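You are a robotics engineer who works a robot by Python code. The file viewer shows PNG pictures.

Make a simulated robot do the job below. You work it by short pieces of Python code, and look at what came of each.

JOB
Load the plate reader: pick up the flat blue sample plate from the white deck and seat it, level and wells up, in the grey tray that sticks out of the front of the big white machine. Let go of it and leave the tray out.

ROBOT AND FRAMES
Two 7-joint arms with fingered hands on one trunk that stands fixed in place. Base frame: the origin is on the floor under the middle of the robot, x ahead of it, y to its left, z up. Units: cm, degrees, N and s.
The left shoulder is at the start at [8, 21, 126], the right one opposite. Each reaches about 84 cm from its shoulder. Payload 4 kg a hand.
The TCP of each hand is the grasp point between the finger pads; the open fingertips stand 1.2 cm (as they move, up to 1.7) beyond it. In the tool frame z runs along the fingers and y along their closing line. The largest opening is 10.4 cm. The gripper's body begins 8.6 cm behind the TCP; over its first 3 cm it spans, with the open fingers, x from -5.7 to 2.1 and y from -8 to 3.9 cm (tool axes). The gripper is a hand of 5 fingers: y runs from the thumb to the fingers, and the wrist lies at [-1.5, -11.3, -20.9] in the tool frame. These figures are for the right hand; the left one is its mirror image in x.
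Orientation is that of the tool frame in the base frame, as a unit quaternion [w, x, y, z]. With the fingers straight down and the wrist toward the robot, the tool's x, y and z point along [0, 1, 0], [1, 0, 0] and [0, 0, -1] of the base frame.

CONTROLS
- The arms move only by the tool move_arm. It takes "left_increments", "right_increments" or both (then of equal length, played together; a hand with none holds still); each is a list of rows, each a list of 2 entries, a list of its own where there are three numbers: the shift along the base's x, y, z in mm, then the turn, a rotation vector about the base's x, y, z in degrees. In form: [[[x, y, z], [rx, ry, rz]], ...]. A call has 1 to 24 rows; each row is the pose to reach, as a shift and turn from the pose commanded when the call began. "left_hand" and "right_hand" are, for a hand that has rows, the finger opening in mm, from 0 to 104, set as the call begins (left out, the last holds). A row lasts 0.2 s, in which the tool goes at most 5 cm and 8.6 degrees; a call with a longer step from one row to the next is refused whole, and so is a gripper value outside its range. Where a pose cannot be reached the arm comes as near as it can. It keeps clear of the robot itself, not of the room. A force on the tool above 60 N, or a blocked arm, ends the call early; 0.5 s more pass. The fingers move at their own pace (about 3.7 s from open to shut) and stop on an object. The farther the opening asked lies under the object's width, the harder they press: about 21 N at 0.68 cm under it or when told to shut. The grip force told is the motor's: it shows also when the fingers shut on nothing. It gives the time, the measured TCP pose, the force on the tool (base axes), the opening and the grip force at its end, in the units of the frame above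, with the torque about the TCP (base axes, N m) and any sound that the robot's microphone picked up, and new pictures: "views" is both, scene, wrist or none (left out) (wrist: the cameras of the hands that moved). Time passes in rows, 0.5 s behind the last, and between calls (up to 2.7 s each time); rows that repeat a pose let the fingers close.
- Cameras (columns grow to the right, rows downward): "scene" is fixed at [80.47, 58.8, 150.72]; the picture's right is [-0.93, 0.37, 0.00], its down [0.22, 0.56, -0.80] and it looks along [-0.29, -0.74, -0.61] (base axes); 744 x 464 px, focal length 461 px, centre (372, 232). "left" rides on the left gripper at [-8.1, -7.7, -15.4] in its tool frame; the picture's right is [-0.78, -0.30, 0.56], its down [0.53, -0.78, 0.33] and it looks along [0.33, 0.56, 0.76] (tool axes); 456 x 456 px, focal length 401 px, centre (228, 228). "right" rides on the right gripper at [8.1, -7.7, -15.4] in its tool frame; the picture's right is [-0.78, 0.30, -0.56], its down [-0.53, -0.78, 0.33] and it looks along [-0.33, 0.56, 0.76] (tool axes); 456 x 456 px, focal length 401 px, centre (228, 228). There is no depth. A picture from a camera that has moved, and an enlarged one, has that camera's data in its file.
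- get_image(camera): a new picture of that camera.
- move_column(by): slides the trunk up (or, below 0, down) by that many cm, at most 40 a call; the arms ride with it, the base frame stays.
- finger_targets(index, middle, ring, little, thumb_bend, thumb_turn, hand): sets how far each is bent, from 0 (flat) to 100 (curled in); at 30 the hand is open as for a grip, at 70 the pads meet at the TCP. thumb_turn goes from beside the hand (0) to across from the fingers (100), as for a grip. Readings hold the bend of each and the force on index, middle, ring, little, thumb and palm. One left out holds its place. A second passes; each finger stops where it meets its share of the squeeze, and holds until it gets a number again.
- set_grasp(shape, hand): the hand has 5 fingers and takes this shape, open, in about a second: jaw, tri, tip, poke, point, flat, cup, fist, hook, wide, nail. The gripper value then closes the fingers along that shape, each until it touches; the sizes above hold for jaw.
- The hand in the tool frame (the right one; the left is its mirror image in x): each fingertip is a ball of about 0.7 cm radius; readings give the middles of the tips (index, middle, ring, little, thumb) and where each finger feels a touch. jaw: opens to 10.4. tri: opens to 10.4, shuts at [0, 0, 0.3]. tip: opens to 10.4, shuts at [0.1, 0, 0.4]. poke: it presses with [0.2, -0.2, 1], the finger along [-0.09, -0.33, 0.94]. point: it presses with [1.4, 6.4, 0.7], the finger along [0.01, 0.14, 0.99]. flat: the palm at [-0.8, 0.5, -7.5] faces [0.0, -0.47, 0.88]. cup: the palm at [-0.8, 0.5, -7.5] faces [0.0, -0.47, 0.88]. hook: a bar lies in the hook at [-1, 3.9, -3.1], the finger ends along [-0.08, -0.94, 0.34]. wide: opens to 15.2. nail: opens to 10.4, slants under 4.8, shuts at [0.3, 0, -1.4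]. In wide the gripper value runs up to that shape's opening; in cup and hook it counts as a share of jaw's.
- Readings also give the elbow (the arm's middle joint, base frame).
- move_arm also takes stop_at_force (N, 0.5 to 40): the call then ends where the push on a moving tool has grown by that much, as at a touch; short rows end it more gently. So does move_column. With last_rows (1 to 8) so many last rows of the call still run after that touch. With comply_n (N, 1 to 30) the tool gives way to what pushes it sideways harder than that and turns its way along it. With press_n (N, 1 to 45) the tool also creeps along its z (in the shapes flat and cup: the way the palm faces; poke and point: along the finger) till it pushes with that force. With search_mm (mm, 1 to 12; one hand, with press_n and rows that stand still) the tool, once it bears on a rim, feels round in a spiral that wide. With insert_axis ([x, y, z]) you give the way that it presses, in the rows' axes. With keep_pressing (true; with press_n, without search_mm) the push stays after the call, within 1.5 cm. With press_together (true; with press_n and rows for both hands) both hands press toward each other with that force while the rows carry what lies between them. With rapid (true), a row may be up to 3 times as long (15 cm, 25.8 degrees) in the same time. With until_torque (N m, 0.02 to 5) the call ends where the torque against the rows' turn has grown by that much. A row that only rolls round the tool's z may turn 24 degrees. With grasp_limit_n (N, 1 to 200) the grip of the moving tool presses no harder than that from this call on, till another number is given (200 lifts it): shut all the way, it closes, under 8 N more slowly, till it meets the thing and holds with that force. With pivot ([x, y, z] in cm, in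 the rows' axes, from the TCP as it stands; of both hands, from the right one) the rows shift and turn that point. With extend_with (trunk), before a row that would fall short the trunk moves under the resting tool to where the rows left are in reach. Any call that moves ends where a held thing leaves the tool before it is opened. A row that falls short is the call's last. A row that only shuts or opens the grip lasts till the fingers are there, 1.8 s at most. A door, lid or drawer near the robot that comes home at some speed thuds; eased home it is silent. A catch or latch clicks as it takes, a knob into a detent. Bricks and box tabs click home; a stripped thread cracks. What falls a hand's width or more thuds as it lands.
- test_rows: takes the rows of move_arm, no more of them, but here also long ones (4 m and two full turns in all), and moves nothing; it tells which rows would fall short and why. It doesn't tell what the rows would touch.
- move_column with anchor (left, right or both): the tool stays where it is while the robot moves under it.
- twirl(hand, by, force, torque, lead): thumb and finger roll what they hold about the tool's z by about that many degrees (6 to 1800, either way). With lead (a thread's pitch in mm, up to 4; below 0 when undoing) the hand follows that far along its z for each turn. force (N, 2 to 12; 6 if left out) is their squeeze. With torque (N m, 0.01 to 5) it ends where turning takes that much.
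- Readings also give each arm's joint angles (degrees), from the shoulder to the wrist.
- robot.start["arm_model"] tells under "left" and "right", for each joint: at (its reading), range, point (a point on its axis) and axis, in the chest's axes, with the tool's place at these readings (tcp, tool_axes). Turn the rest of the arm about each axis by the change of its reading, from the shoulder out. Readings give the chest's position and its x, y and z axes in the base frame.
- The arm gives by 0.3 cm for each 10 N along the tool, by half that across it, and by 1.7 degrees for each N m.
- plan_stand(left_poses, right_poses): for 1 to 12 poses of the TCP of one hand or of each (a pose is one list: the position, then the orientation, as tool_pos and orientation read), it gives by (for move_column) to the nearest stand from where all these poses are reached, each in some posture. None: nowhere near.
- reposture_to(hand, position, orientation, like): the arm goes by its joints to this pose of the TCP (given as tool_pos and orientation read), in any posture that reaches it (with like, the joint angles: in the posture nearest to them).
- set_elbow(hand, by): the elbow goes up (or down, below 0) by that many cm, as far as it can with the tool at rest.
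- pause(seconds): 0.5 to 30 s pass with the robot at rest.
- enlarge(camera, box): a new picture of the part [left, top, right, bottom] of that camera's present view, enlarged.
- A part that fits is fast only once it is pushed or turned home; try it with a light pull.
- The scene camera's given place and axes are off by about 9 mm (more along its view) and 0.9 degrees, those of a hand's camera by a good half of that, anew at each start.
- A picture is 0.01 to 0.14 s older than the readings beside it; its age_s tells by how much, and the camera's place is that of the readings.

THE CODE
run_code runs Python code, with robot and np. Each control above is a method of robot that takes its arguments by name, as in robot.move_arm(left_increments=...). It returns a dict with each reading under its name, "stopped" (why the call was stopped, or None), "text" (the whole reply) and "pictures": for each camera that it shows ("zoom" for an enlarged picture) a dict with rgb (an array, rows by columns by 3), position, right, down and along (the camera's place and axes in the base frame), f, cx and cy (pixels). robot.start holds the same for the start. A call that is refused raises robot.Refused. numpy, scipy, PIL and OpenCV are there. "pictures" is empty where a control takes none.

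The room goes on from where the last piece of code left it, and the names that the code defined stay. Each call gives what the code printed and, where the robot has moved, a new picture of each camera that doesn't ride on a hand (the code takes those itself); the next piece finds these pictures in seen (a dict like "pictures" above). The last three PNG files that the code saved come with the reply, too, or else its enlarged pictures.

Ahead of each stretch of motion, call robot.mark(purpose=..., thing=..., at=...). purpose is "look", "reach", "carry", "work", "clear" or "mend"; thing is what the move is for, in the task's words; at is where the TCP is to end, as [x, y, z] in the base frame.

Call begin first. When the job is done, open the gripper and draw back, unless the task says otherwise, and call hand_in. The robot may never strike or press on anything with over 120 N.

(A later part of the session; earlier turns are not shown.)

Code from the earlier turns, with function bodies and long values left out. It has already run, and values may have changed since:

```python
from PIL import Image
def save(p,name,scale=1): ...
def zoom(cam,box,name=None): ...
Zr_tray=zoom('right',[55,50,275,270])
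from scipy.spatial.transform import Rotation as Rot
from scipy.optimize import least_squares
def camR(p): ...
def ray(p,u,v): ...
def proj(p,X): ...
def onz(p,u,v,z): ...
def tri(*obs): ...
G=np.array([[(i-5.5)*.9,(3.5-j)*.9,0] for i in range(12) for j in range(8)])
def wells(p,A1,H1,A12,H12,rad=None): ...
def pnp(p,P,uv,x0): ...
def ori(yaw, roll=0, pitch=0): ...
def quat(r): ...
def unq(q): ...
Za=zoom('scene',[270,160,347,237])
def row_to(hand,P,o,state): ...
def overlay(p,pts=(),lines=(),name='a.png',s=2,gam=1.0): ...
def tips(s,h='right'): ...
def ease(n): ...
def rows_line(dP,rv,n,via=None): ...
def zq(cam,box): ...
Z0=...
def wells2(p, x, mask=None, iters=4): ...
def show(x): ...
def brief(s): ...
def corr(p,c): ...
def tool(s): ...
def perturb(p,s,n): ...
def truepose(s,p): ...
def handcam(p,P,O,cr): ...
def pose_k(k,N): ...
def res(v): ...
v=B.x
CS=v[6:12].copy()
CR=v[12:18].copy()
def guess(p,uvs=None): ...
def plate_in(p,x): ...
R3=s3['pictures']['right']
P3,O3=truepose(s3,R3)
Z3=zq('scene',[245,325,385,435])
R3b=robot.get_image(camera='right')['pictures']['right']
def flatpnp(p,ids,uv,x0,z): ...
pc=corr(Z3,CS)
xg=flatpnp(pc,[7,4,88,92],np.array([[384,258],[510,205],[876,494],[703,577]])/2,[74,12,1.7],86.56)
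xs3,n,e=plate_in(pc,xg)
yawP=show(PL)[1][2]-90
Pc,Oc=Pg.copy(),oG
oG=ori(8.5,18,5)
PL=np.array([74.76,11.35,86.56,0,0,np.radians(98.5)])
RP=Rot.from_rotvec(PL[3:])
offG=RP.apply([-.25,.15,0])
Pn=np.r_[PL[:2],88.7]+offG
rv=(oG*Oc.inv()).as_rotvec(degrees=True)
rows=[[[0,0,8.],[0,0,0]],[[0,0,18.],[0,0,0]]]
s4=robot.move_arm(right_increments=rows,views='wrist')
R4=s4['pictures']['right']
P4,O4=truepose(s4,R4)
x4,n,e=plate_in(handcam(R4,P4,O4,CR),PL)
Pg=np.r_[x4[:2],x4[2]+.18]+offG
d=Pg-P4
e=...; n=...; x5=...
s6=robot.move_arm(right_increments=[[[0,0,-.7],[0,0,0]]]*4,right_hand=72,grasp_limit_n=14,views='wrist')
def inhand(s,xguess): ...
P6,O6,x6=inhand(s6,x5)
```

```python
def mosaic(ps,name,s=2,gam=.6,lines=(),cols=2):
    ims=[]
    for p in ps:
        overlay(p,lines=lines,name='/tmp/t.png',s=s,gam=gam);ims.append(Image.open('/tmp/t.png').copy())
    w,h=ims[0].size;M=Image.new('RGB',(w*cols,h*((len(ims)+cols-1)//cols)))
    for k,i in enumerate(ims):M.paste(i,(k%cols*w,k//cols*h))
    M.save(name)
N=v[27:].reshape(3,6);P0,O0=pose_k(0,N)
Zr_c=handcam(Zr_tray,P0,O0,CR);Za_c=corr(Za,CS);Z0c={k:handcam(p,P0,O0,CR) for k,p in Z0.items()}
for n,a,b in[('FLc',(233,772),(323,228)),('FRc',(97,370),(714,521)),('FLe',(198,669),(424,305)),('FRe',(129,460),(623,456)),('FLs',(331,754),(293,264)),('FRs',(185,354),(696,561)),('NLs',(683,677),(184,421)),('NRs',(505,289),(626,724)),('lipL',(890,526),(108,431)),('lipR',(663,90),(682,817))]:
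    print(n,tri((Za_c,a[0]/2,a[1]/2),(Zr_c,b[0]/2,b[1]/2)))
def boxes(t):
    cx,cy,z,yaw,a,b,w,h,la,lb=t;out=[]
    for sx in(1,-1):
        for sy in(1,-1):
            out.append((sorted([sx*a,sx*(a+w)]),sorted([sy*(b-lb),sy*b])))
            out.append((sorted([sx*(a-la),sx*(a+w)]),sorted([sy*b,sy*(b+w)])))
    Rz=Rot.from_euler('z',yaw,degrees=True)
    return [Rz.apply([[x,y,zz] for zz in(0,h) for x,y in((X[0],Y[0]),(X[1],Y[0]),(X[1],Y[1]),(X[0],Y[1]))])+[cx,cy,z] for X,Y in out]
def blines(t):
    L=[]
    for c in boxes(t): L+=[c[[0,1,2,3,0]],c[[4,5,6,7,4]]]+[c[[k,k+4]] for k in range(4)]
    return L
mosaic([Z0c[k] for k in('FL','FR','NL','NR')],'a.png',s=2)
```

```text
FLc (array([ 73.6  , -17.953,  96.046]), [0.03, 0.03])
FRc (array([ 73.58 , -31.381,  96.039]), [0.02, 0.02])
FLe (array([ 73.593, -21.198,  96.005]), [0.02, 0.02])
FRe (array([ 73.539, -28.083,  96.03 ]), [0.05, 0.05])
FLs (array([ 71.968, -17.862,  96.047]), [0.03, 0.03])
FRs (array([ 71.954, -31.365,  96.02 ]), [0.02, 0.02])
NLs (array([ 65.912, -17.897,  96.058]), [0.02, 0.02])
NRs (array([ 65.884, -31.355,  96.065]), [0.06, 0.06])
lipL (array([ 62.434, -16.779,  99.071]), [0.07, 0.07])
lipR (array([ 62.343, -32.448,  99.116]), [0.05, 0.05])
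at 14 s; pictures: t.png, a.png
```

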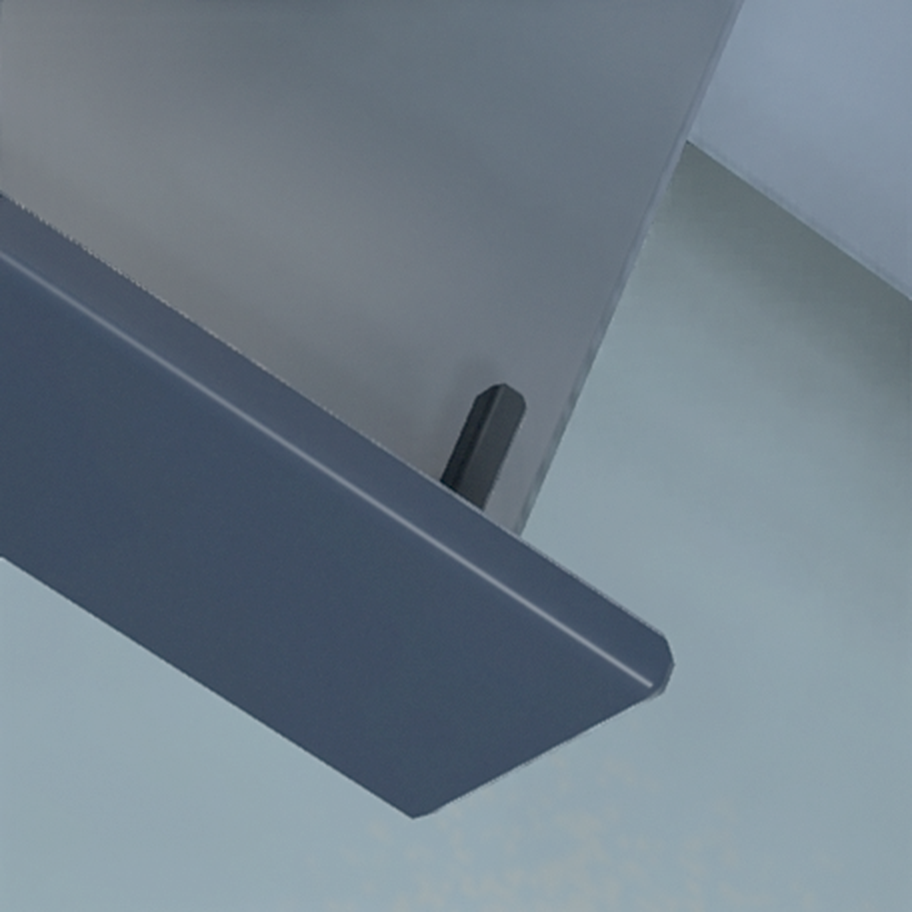

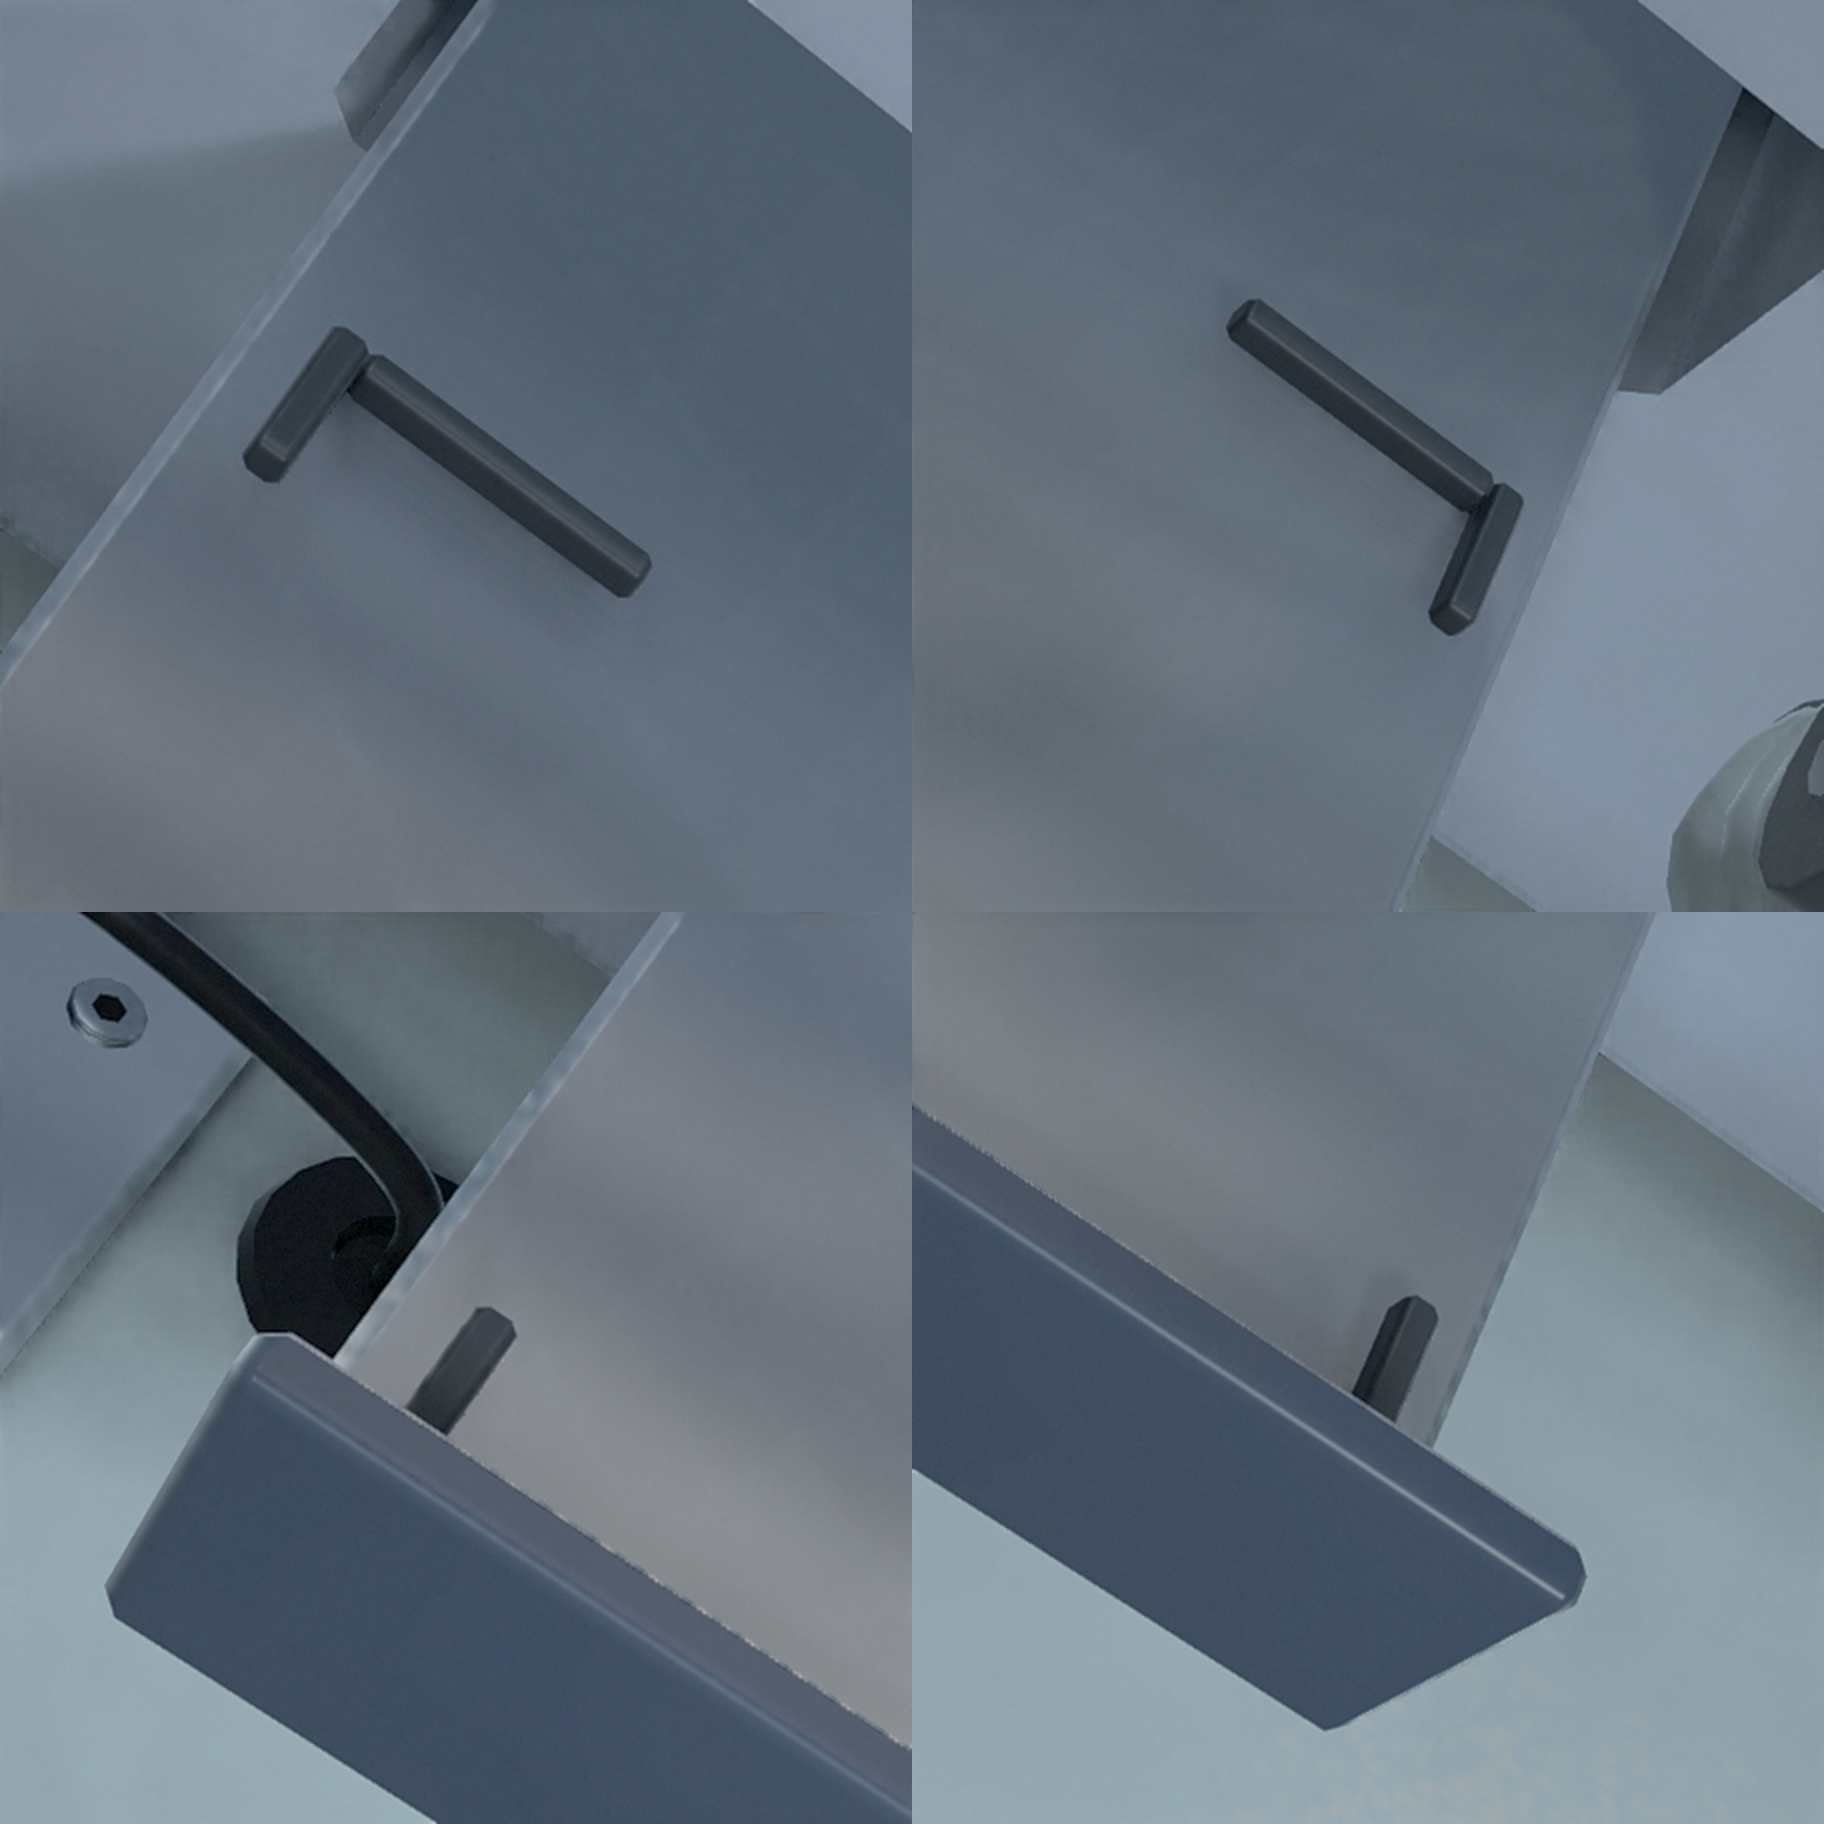

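```python
TR=np.array([68.93,-24.63,95.72,-0.1,4.5,6.6,.3,.33,1.5,3.15])
def bez(C,n):
    t=np.linspace(0,1,400)[:,None];C=np.array(C,float)
    Q=(1-t)**3*C[0]+3*t*(1-t)**2*C[1]+3*t*t*(1-t)*C[2]+t**3*C[3]
    L=np.r_[0,np.cumsum(np.linalg.norm(np.diff(Q,axis=0),axis=1))]
    return np.array([[np.interp(s*L[-1],L,Q[:,k]) for k in range(3)] for s in ease(n)])
def delta(P,x,centre,yaw):
    dR=Rot.from_euler('z',yaw,degrees=True)*Rot.from_rotvec(x[3:]).inv()
    return np.array(centre)+dR.apply(P-x[:3])-P,dR.as_rotvec(degrees=True)
d,rv=delta(P6,x6,[69.05,-24.63,101.6],89.9);print(d,rv)
Q=bez([P6,[72.5,11,101],[67.3,8,104.5],P6+d],19)
rows=[[list(map(float,(q-P6)*10)),list(map(float,rv*s))] for q,s in zip(Q,ease(19))]
t=robot.test_rows(right_increments=rows)['text'];print(t)
if t.startswith('every row'):
    robot.mark(purpose='carry',thing='blue sample plate',at=[69.0,-24.85,97.3])
    s7=robot.move_arm(right_increments=rows,views='wrist');brief(s7)
    save(s7['pictures']['right'],'b.png',2)
    def carry_guess(s,Pa,Oa,xa):
        P,O=truepose(s,s['pictures']['right']);D=O*Oa.inv()
        return np.r_[P+D.apply(xa[:3]-Pa),(D*Rot.from_rotvec(xa[3:])).as_rotvec()]
    P7,O7,x7=inhand(s7,carry_guess(s7,P6,O6,x6))
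    overlay(handcam(s7['pictures']['right'],P7,O7,CR),lines=blines(TR),name='b.png',gam=.7)
    Z7=zq('scene',[225,140,360,240]);overlay(corr(Z7,CS),lines=blines(TR),name='a.png',gam=.7)
```

```text
[ -5.527 -35.91   14.92 ] [ 0.18   0.025 -7.027]
every row is in reach
right fingertips at the last pose, as now bent (base frame): [[73.6, -24.0, 101.7], [73.7, -25.6, 101.3], [73.8, -27.3, 101.1], [73.5, -29.2, 101.9], [64.6, -24.7, 100.9]]
stopped None
clock: 18.7
right_tool_pos: [69.05, -24.69, 101.53]
right_orientation: [-0.081, 0.685, 0.71, 0.143]
right_wrist_force: [0.4, -0.2, -1.3]
right_torque: [-0.01, 0.01, 0.01]
right_finger_gap: 7.78
right_gripper_force: 13.8
right_shape: jaw
right_bend: [40.0, 40.0, 41.0, 43.0, 41.0, 99.0]
right_finger forces: [4.9, 4.5, 2.1, 1.4, 12.8, 0.0]
right_fingertips: [[0.64, 4.65, 0.52], [-1.15, 4.61, 0.37], [-2.67, 4.64, -0.04], [-4.26, 4.45, -1.27], [0.0, -4.52, 0.26]]
right_touch: [[0.63, 4.09, 0.74], [-1.12, 4.04, 0.42], [-2.74, 4.12, -0.04], [-4.33, 4.06, -1.01], [-0.02, -4.01, 0.44]]
right_joint angles: [33.8, 82.8, -43.2, 57.1, 62.8, -77.8, 15.1]
right_elbow: [31.85, -38.86, 102.93]
right joints allow a turn about the tool's z of: [90.0, -60.0]
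trunk travel left (down, up): [-45.5, 38.5]
chest position: [0.34, 0.02, 107.98]
tcp [ 69.161 -24.724 101.523] plate (array([ 69.214, -24.522, 101.408]), array([-0.119,  0.322, 90.174])) 69 0.166
[[ 0.653 -4.589  0.236]
 [-1.092 -4.618 -0.191]
 [-2.663 -4.685 -0.281]
 [-4.565 -4.471  0.362]
 [-0.2    4.535 -0.531]]
at 19 s; pictures: scene, b.png, a.png
```

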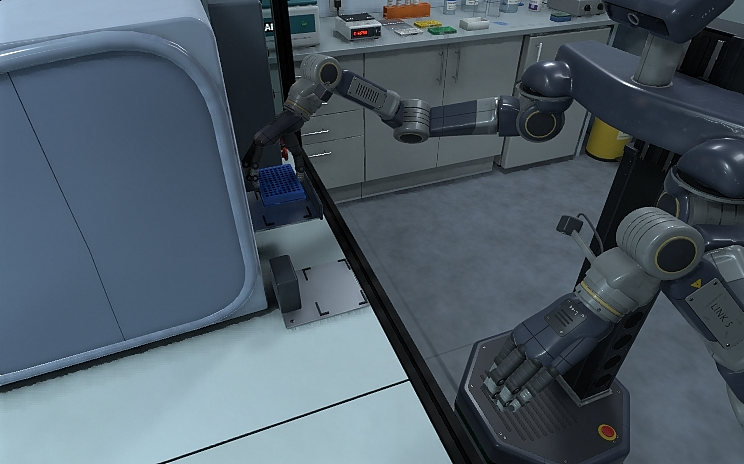

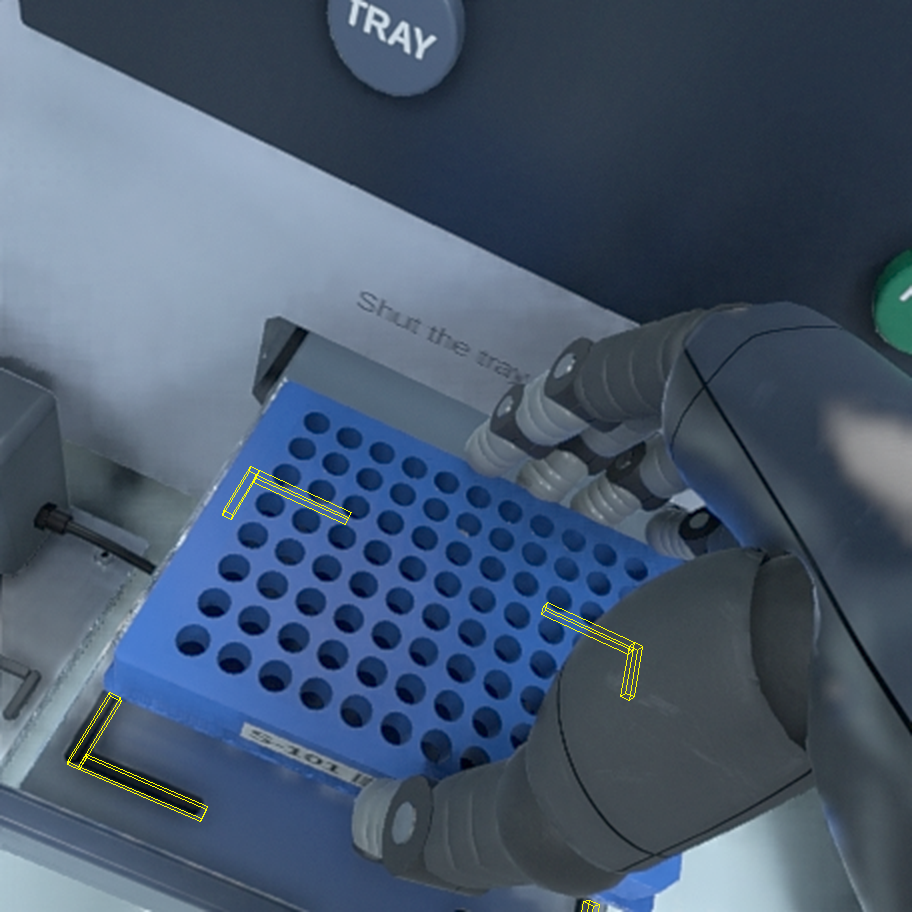

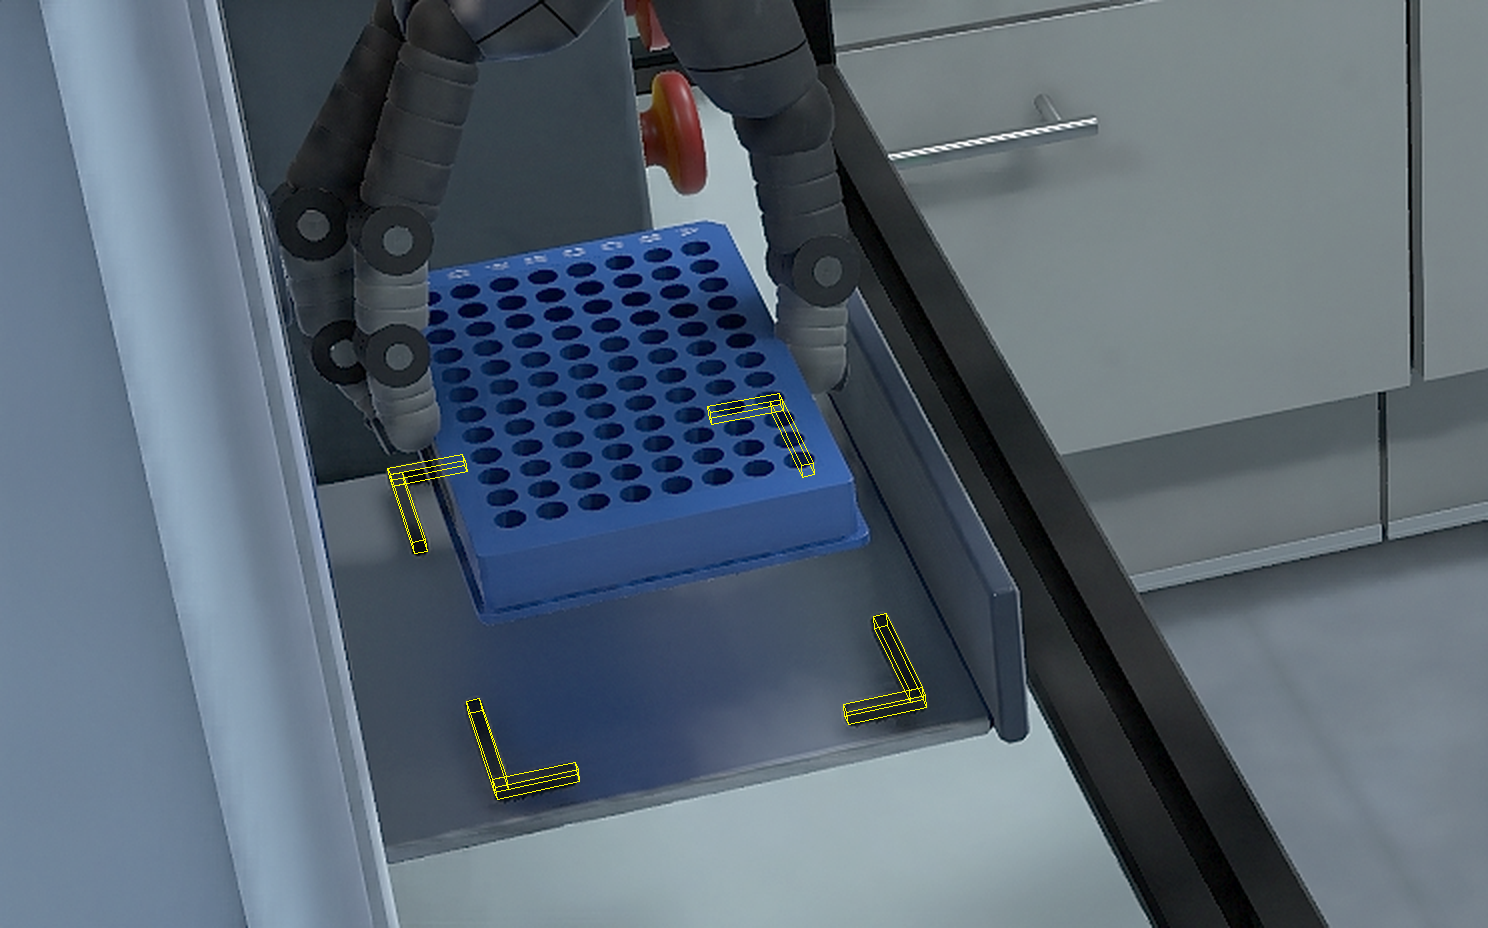

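```python
def relmeasure(s,P,O,xg,tag=True):
    zs=corr(zq('scene',[232,155,352,232]),CS);xs,n,e=plate_in(zs,xg);print('scene',show(xs),n,round(e,3))
    zp=zq('right',[45,170,331,456]);xh,n,e=plate_in(handcam(zp,P,O,CR),xg);print('hand',show(xh),n,round(e,3))
    Pk=P+xs[:3]-xh[:3]
    return zs,xs,xh,Pk
zs,xs7,xh7,Pk=relmeasure(s7,P7,O7,x7)
zg=handcam(zq('right',[15,325,135,445]),Pk,O7,CR)
def platelines(x,h=1.5):
    Rp=Rot.from_rotvec(x[3:]);q=np.array([[1,1],[1,-1],[-1,-1],[-1,1],[1,1]])
    return [Rp.apply(np.c_[q*[a,b],[z]*5])+x[:3] for a,b,z in((6.16,4.04,0),(6.39,4.275,-h))]
overlay(zs,lines=blines(TR)+platelines(xs7),name='a.png',gam=.6)
overlay(zg,lines=blines(TR)+platelines(np.r_[xs7[:3],xh7[3:]]),name='b.png',gam=.6)
print('thumb pin',tri((corr(Z7,CS),827/2,271/2),(handcam(s7['pictures']['right'],Pk,O7,CR),404/2,822/2)))
print('lip base',onz(Za_c,871/2,690/2,95.72),onz(Za_c,660/2,268/2,95.72))
```

```text
scene (array([ 69.143, -24.707, 101.435]), array([ 0.238,  0.215, 90.214])) 91 0.19
hand (array([ 69.203, -24.521, 101.424]), array([ 0.101,  0.251, 90.177])) 68 0.191
thumb pin (array([ 63.953, -24.71 , 103.077]), [0.0, 0.0])
lip base [ 62.923 -16.85   95.72 ] [ 62.882 -31.686  95.72 ]
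at 19 s; pictures: a.png, b.png
```

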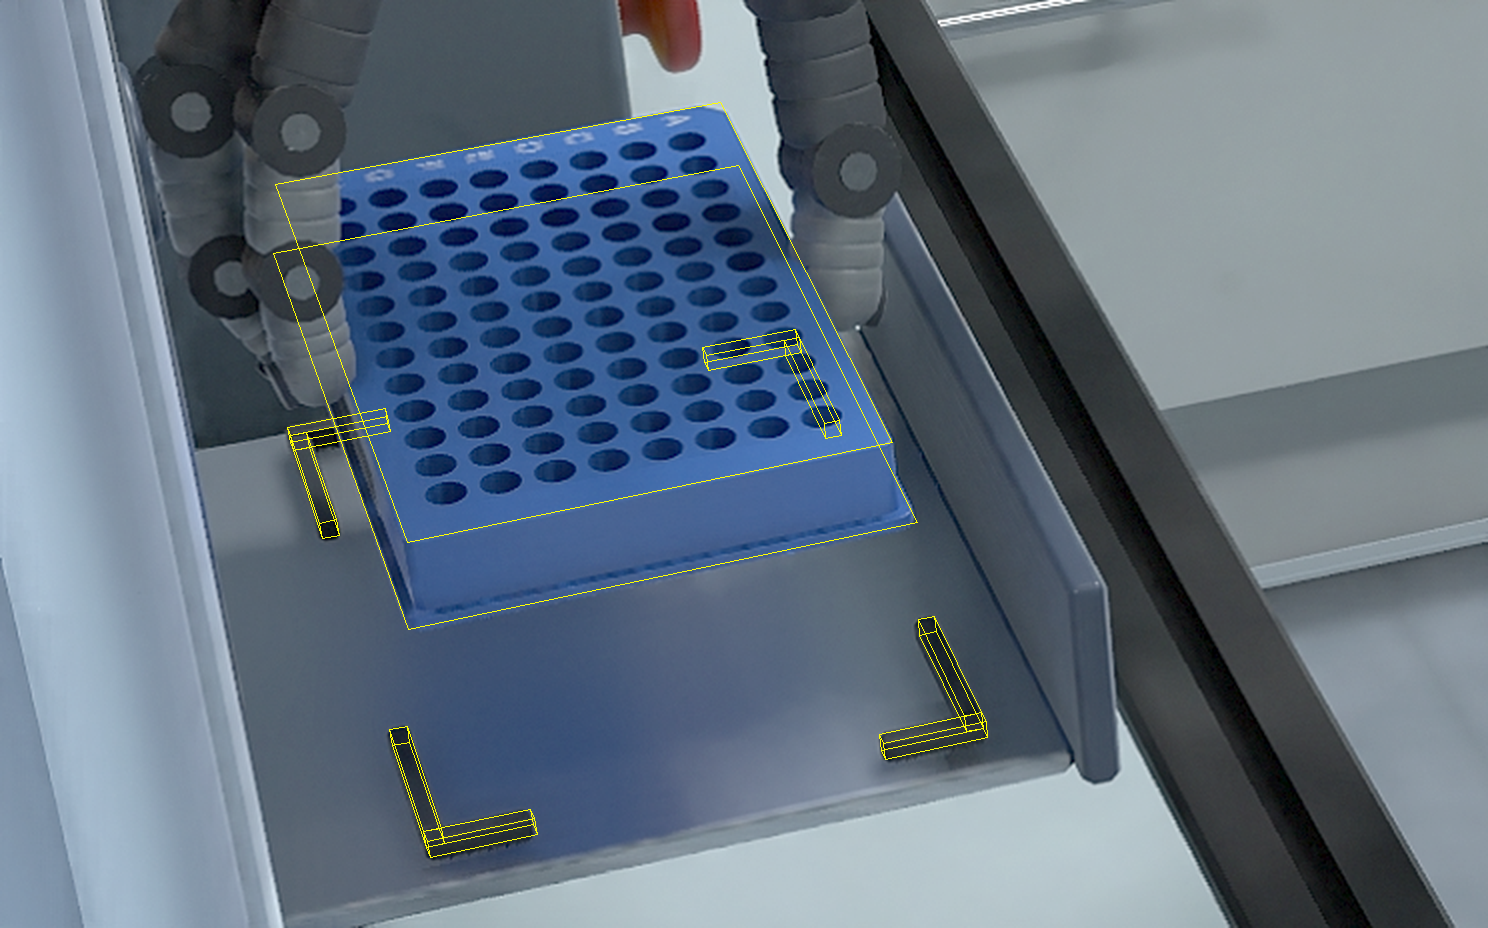

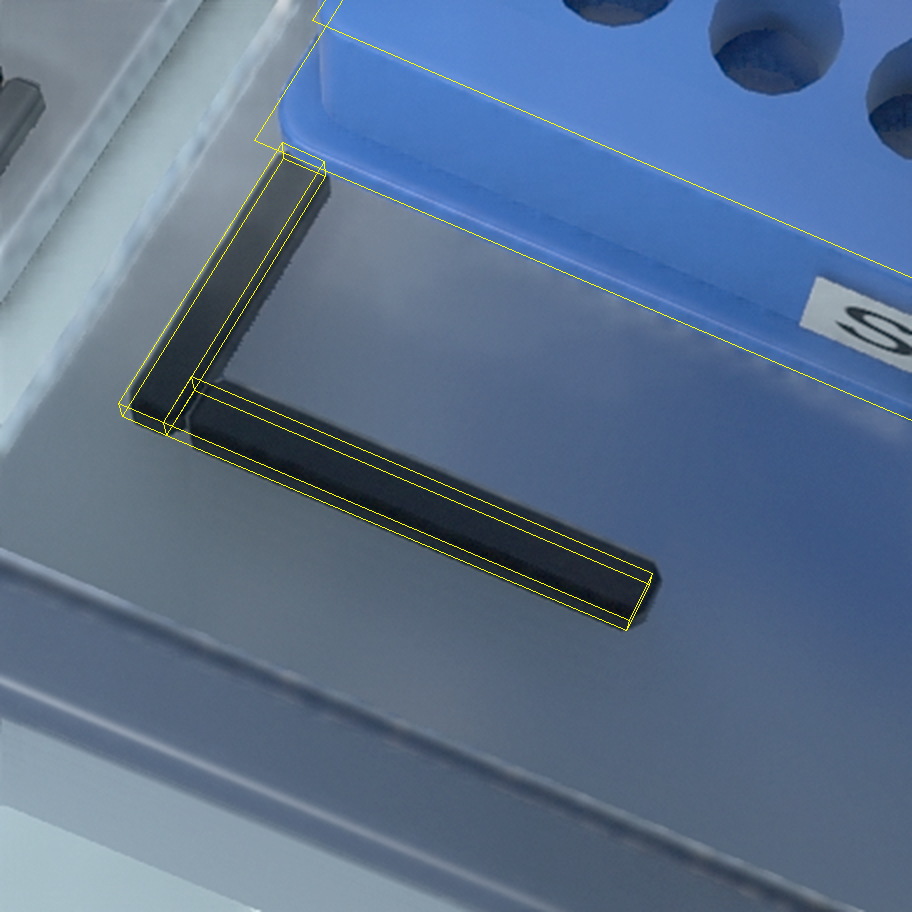

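```python
TR=np.array([68.95,-24.69,95.69,-0.1,4.465,6.57,.37,.33,1.5,3.12])
xm=np.r_[xs7[:3],xh7[3:]]
d,rv=delta(Pk,xm,[69.03,-24.70,97.19],89.9);print(d,rv)
zs_=[-3,-8,-13,-18,-23,-28,-33,-36.8,-39.4,-41.2,-42.6,-43.7,-44.7]
rows=[]
for k,z in enumerate(zs_):
    s=min(1,(k+1)/6);rows.append([[float(d[0]*10*s),float(d[1]*10*s),z],list(map(float,rv*s))])
robot.mark(purpose='carry',thing='blue sample plate',at=[69.05,-24.8,97.3])
s8=robot.move_arm(right_increments=rows,stop_at_force=3,views='wrist');brief(s8)
P8,O8,x8=inhand(s8,carry_guess(s8,P7,O7,x7))
zs,xs8,xh8,Pk8=relmeasure(s8,P8,O8,x8)
zg=handcam(zq('right',[30,160,250,380]),Pk8,O8,CR)
overlay(zs,name='a.png',gam=.6);overlay(zg,lines=blines(TR),name='b.png',gam=.7)
```

```text
[-0.114  0.006 -4.245] [ 0.251 -0.101 -0.276]
stopped stopped in row 13 (right hand): the force on the tool changed by as much as was asked; the commanded pose now lies on the row's line, as far along as the tool got
clock: 22.0
right_tool_pos: [68.84, -24.68, 97.4]
right_orientation: [-0.08, 0.685, 0.71, 0.143]
right_wrist_force: [-0.3, 0.5, 0.2]
right_torque: [-0.06, -0.02, 0.04]
right_finger_gap: 7.69
right_gripper_force: 13.9
right_shape: jaw
right_bend: [40.0, 40.0, 40.0, 43.0, 42.0, 99.0]
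right_finger forces: [4.9, 4.7, 2.3, 1.6, 12.9, 0.0]
right_fingertips: [[0.55, 4.58, 0.46], [-1.07, 4.67, 0.4], [-2.8, 4.61, 0.05], [-4.33, 4.52, -1.3], [0.0, -4.52, 0.26]]
right_touch: [[0.5, 4.2, 0.61], [-0.98, 4.21, 0.41], [-2.69, 4.12, -0.01], [-4.41, 4.16, -0.9], [0.06, -4.06, 0.38]]
right_joint angles: [35.0, 76.9, -44.2, 60.7, 60.4, -75.0, 14.8]
right_elbow: [30.78, -38.63, 99.97]
right joints allow a turn about the tool's z of: [90.0, -60.0]
trunk travel left (down, up): [-45.5, 38.5]
chest position: [0.32, 0.03, 107.97]
stopped in row 13 (right hand): the force on the tool changed by as much as was asked; the commanded pose now lies on the row's line, as far along as the tool got
tcp [ 68.879 -24.677  97.371] plate (array([ 68.974, -24.507,  97.259]), array([-0.167, -0.05 , 90.564])) 68 0.101
[[ 0.551 -4.481  0.256]
 [-1.007 -4.629 -0.178]
 [-2.76  -4.608 -0.385]
 [-4.635 -4.468  0.414]
 [-0.141  4.577 -0.539]]
scene (array([ 68.979, -24.699,  97.232]), array([ 0.246, -0.091, 90.605])) 90 0.117
hand (array([ 68.971, -24.506,  97.263]), array([-0.026, -0.134, 90.57 ])) 67 0.137
at 22 s; pictures: scene, a.png, b.png
```

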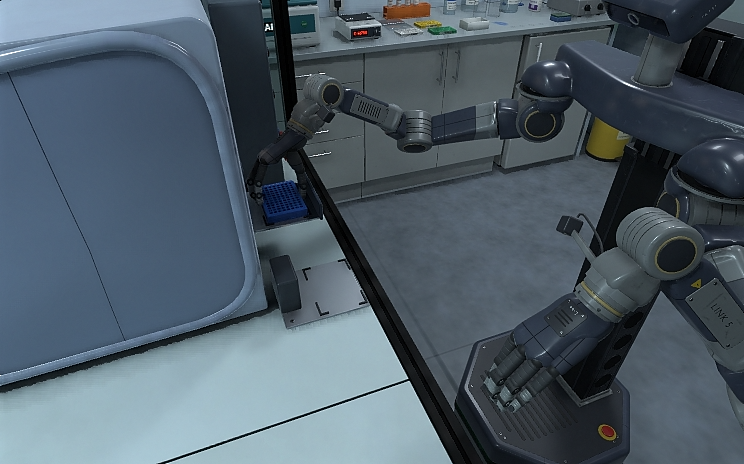

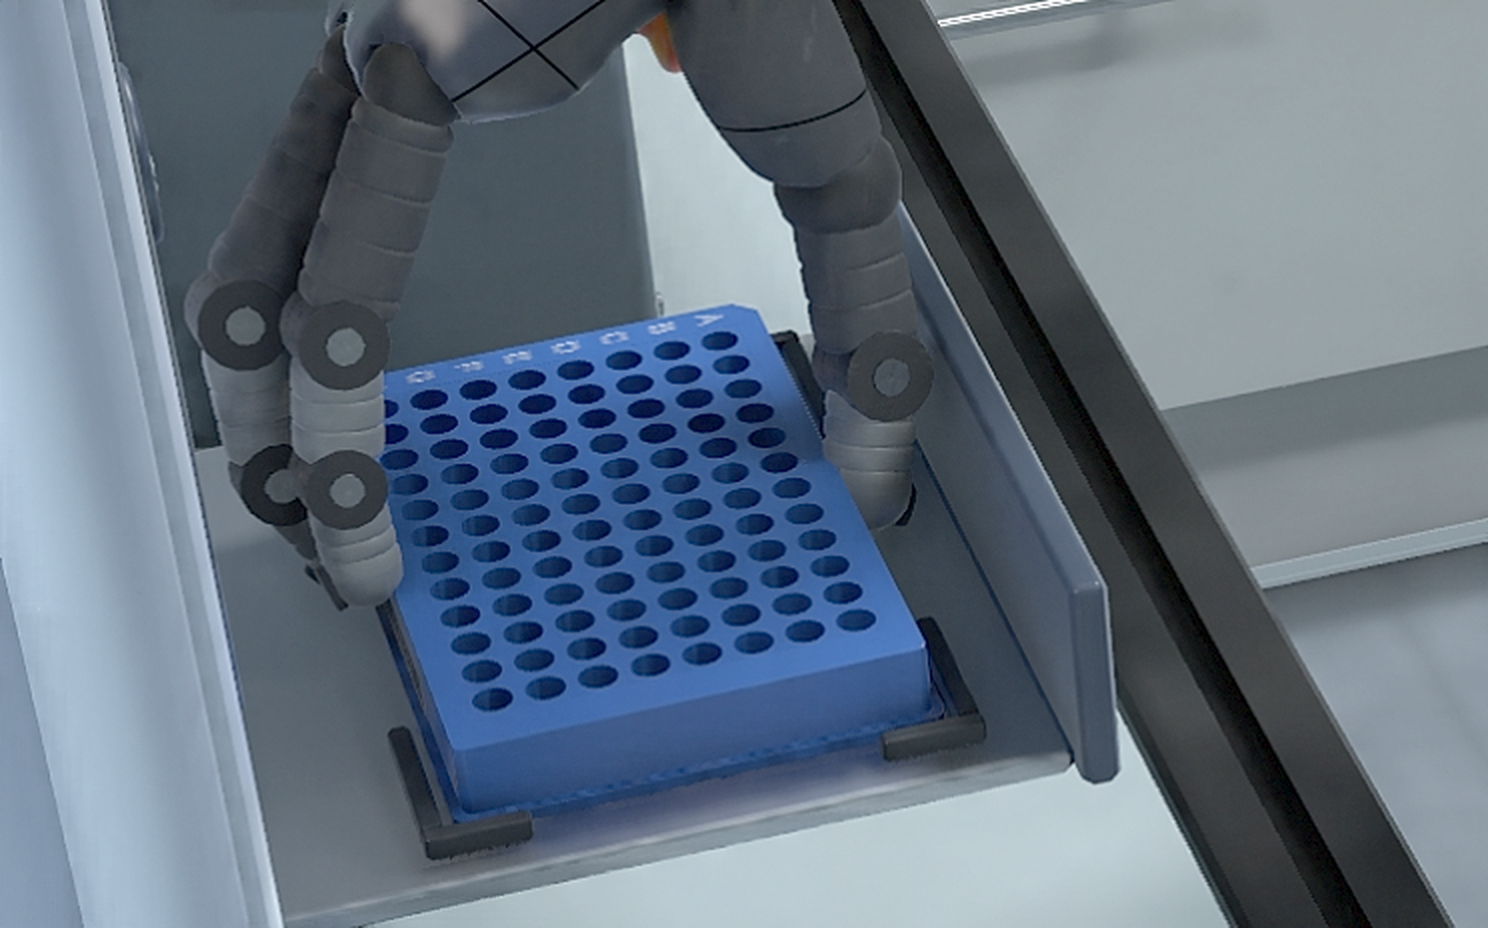

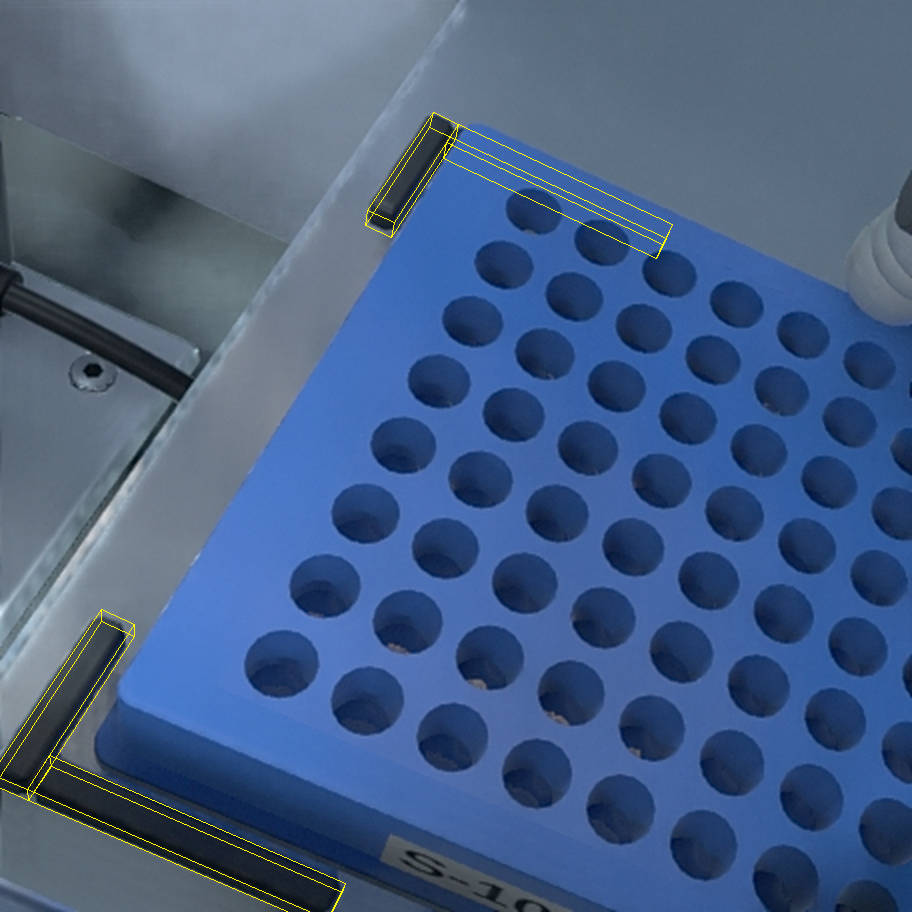

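```python
robot.mark(purpose='clear',thing='blue sample plate',at=[53,-25,108])
s9=robot.move_arm(right_increments=[[[0,0,0],[0,0,0]]],right_hand=87);brief(s9)
if max(s9['right_finger forces'])<1.0 and s9['right_finger_gap']>8.4:
    pts=[[.4,0,3],[.8,0,11],[.8,0,23],[.8,0,38],[-2,0,55],[-14,0,72],[-36,0,86],[-66,0,96],[-98,0,102],[-126,0,105],[-146,0,106],[-157,0,106],[-160,0,106]]
    rows=[[p,[0,0,0]] for p in pts]
    t=robot.test_rows(right_increments=rows)['text'];print(t)
    if t.startswith('every row'):
        s10=robot.move_arm(right_increments=rows,views='wrist');brief(s10);save(s10['pictures']['right'],'b.png',2)
zs=corr(zq('scene',[232,155,352,232]),CS);xf,n,e=plate_in(zs,xs8);print(show(xf),n,e);overlay(zs,name='a.png',gam=.6)
```

```text
stopped None
clock: 23.0
right_tool_pos: [68.86, -24.68, 97.37]
right_orientation: [-0.082, 0.685, 0.71, 0.143]
right_wrist_force: [1.0, -0.3, -0.1]
right_mean force: [0.28, 0.0, 0.21]
right_torque: [0.01, 0.0, 0.01]
right_finger_gap: 8.81
right_gripper_force: 0.0
right_shape: jaw
right_bend: [37.0, 36.0, 37.0, 37.0, 37.0, 98.0]
right_finger forces: [0.0, 0.0, 0.1, 0.0, 0.3, 0.1]
right_fingertips: [[0.66, 5.06, 0.4], [-1.07, 5.12, 0.39], [-2.83, 4.98, 0.13], [-4.26, 5.07, -1.61], [0.07, -5.08, 0.3]]
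right_touch: [-, -, -, -, [0.17, -6.02, -1.94]]
right_joint angles: [35.0, 76.9, -44.1, 60.6, 60.5, -75.0, 14.9]
right_elbow: [30.78, -38.63, 99.97]
right joints allow a turn about the tool's z of: [90.0, -60.0]
trunk travel left (down, up): [-45.5, 38.5]
chest position: [0.34, 0.02, 107.98]
every row is in reach
right fingertips at the last pose, as now bent (base frame): [[57.9, -24.0, 108.2], [58.1, -25.6, 107.6], [58.1, -27.3, 107.4], [58.1, -29.3, 108.5], [47.9, -24.8, 107.2]]
stopped None
clock: 25.9
right_tool_pos: [52.96, -24.75, 107.89]
right_orientation: [-0.083, 0.687, 0.708, 0.143]
right_wrist_force: [-0.1, -0.2, 0.3]
right_torque: [0.0, -0.01, -0.02]
right_finger_gap: 8.9
right_gripper_force: 0.1
right_shape: jaw
right_bend: [36.0, 36.0, 36.0, 37.0, 36.0, 98.0]
right_finger forces: [0.0, 0.0, 0.0, 0.0, 0.0, 0.0]
right_fingertips: [[0.57, 5.12, 0.46], [-1.07, 5.12, 0.39], [-2.81, 5.12, 0.14], [-4.26, 5.07, -1.61], [0.07, -5.08, 0.3]]
right_joint angles: [49.1, 81.2, -35.3, 92.4, 70.1, -99.2, 32.6]
right_elbow: [26.17, -43.97, 101.56]
right joints allow a turn about the tool's z of: [60.0, -110.0]
trunk travel left (down, up): [-45.5, 38.5]
chest position: [0.27, 0.09, 107.98]
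(array([ 68.964, -24.624,  97.239]), array([-0.054,  0.058, 90.428])) 96 0.05282817802087689
at 26 s; pictures: scene, b.png, a.png
```

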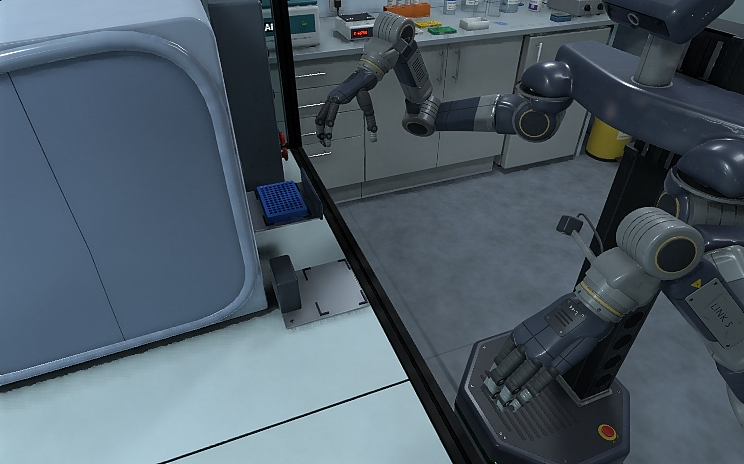

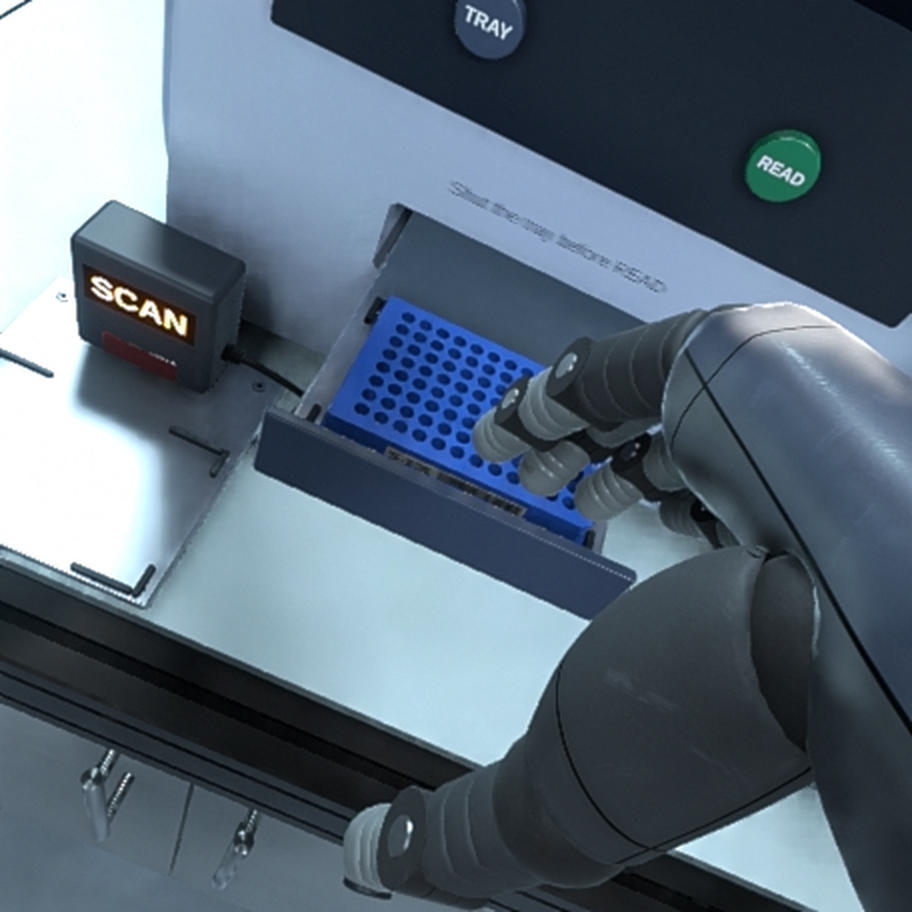

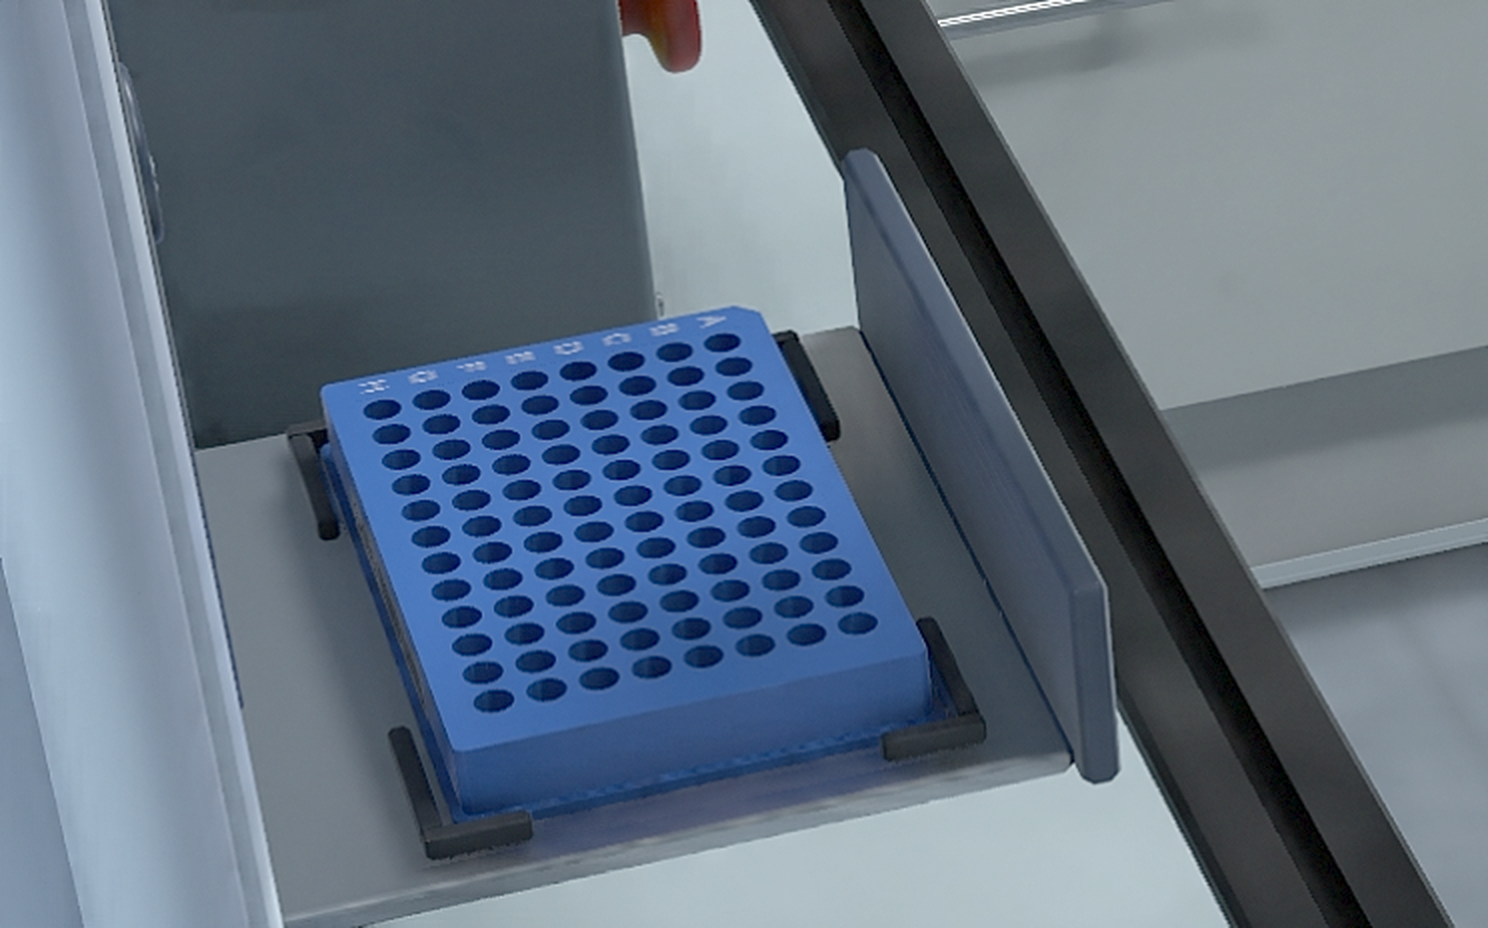

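Request:
hand_in()

```text
Handed in.
```

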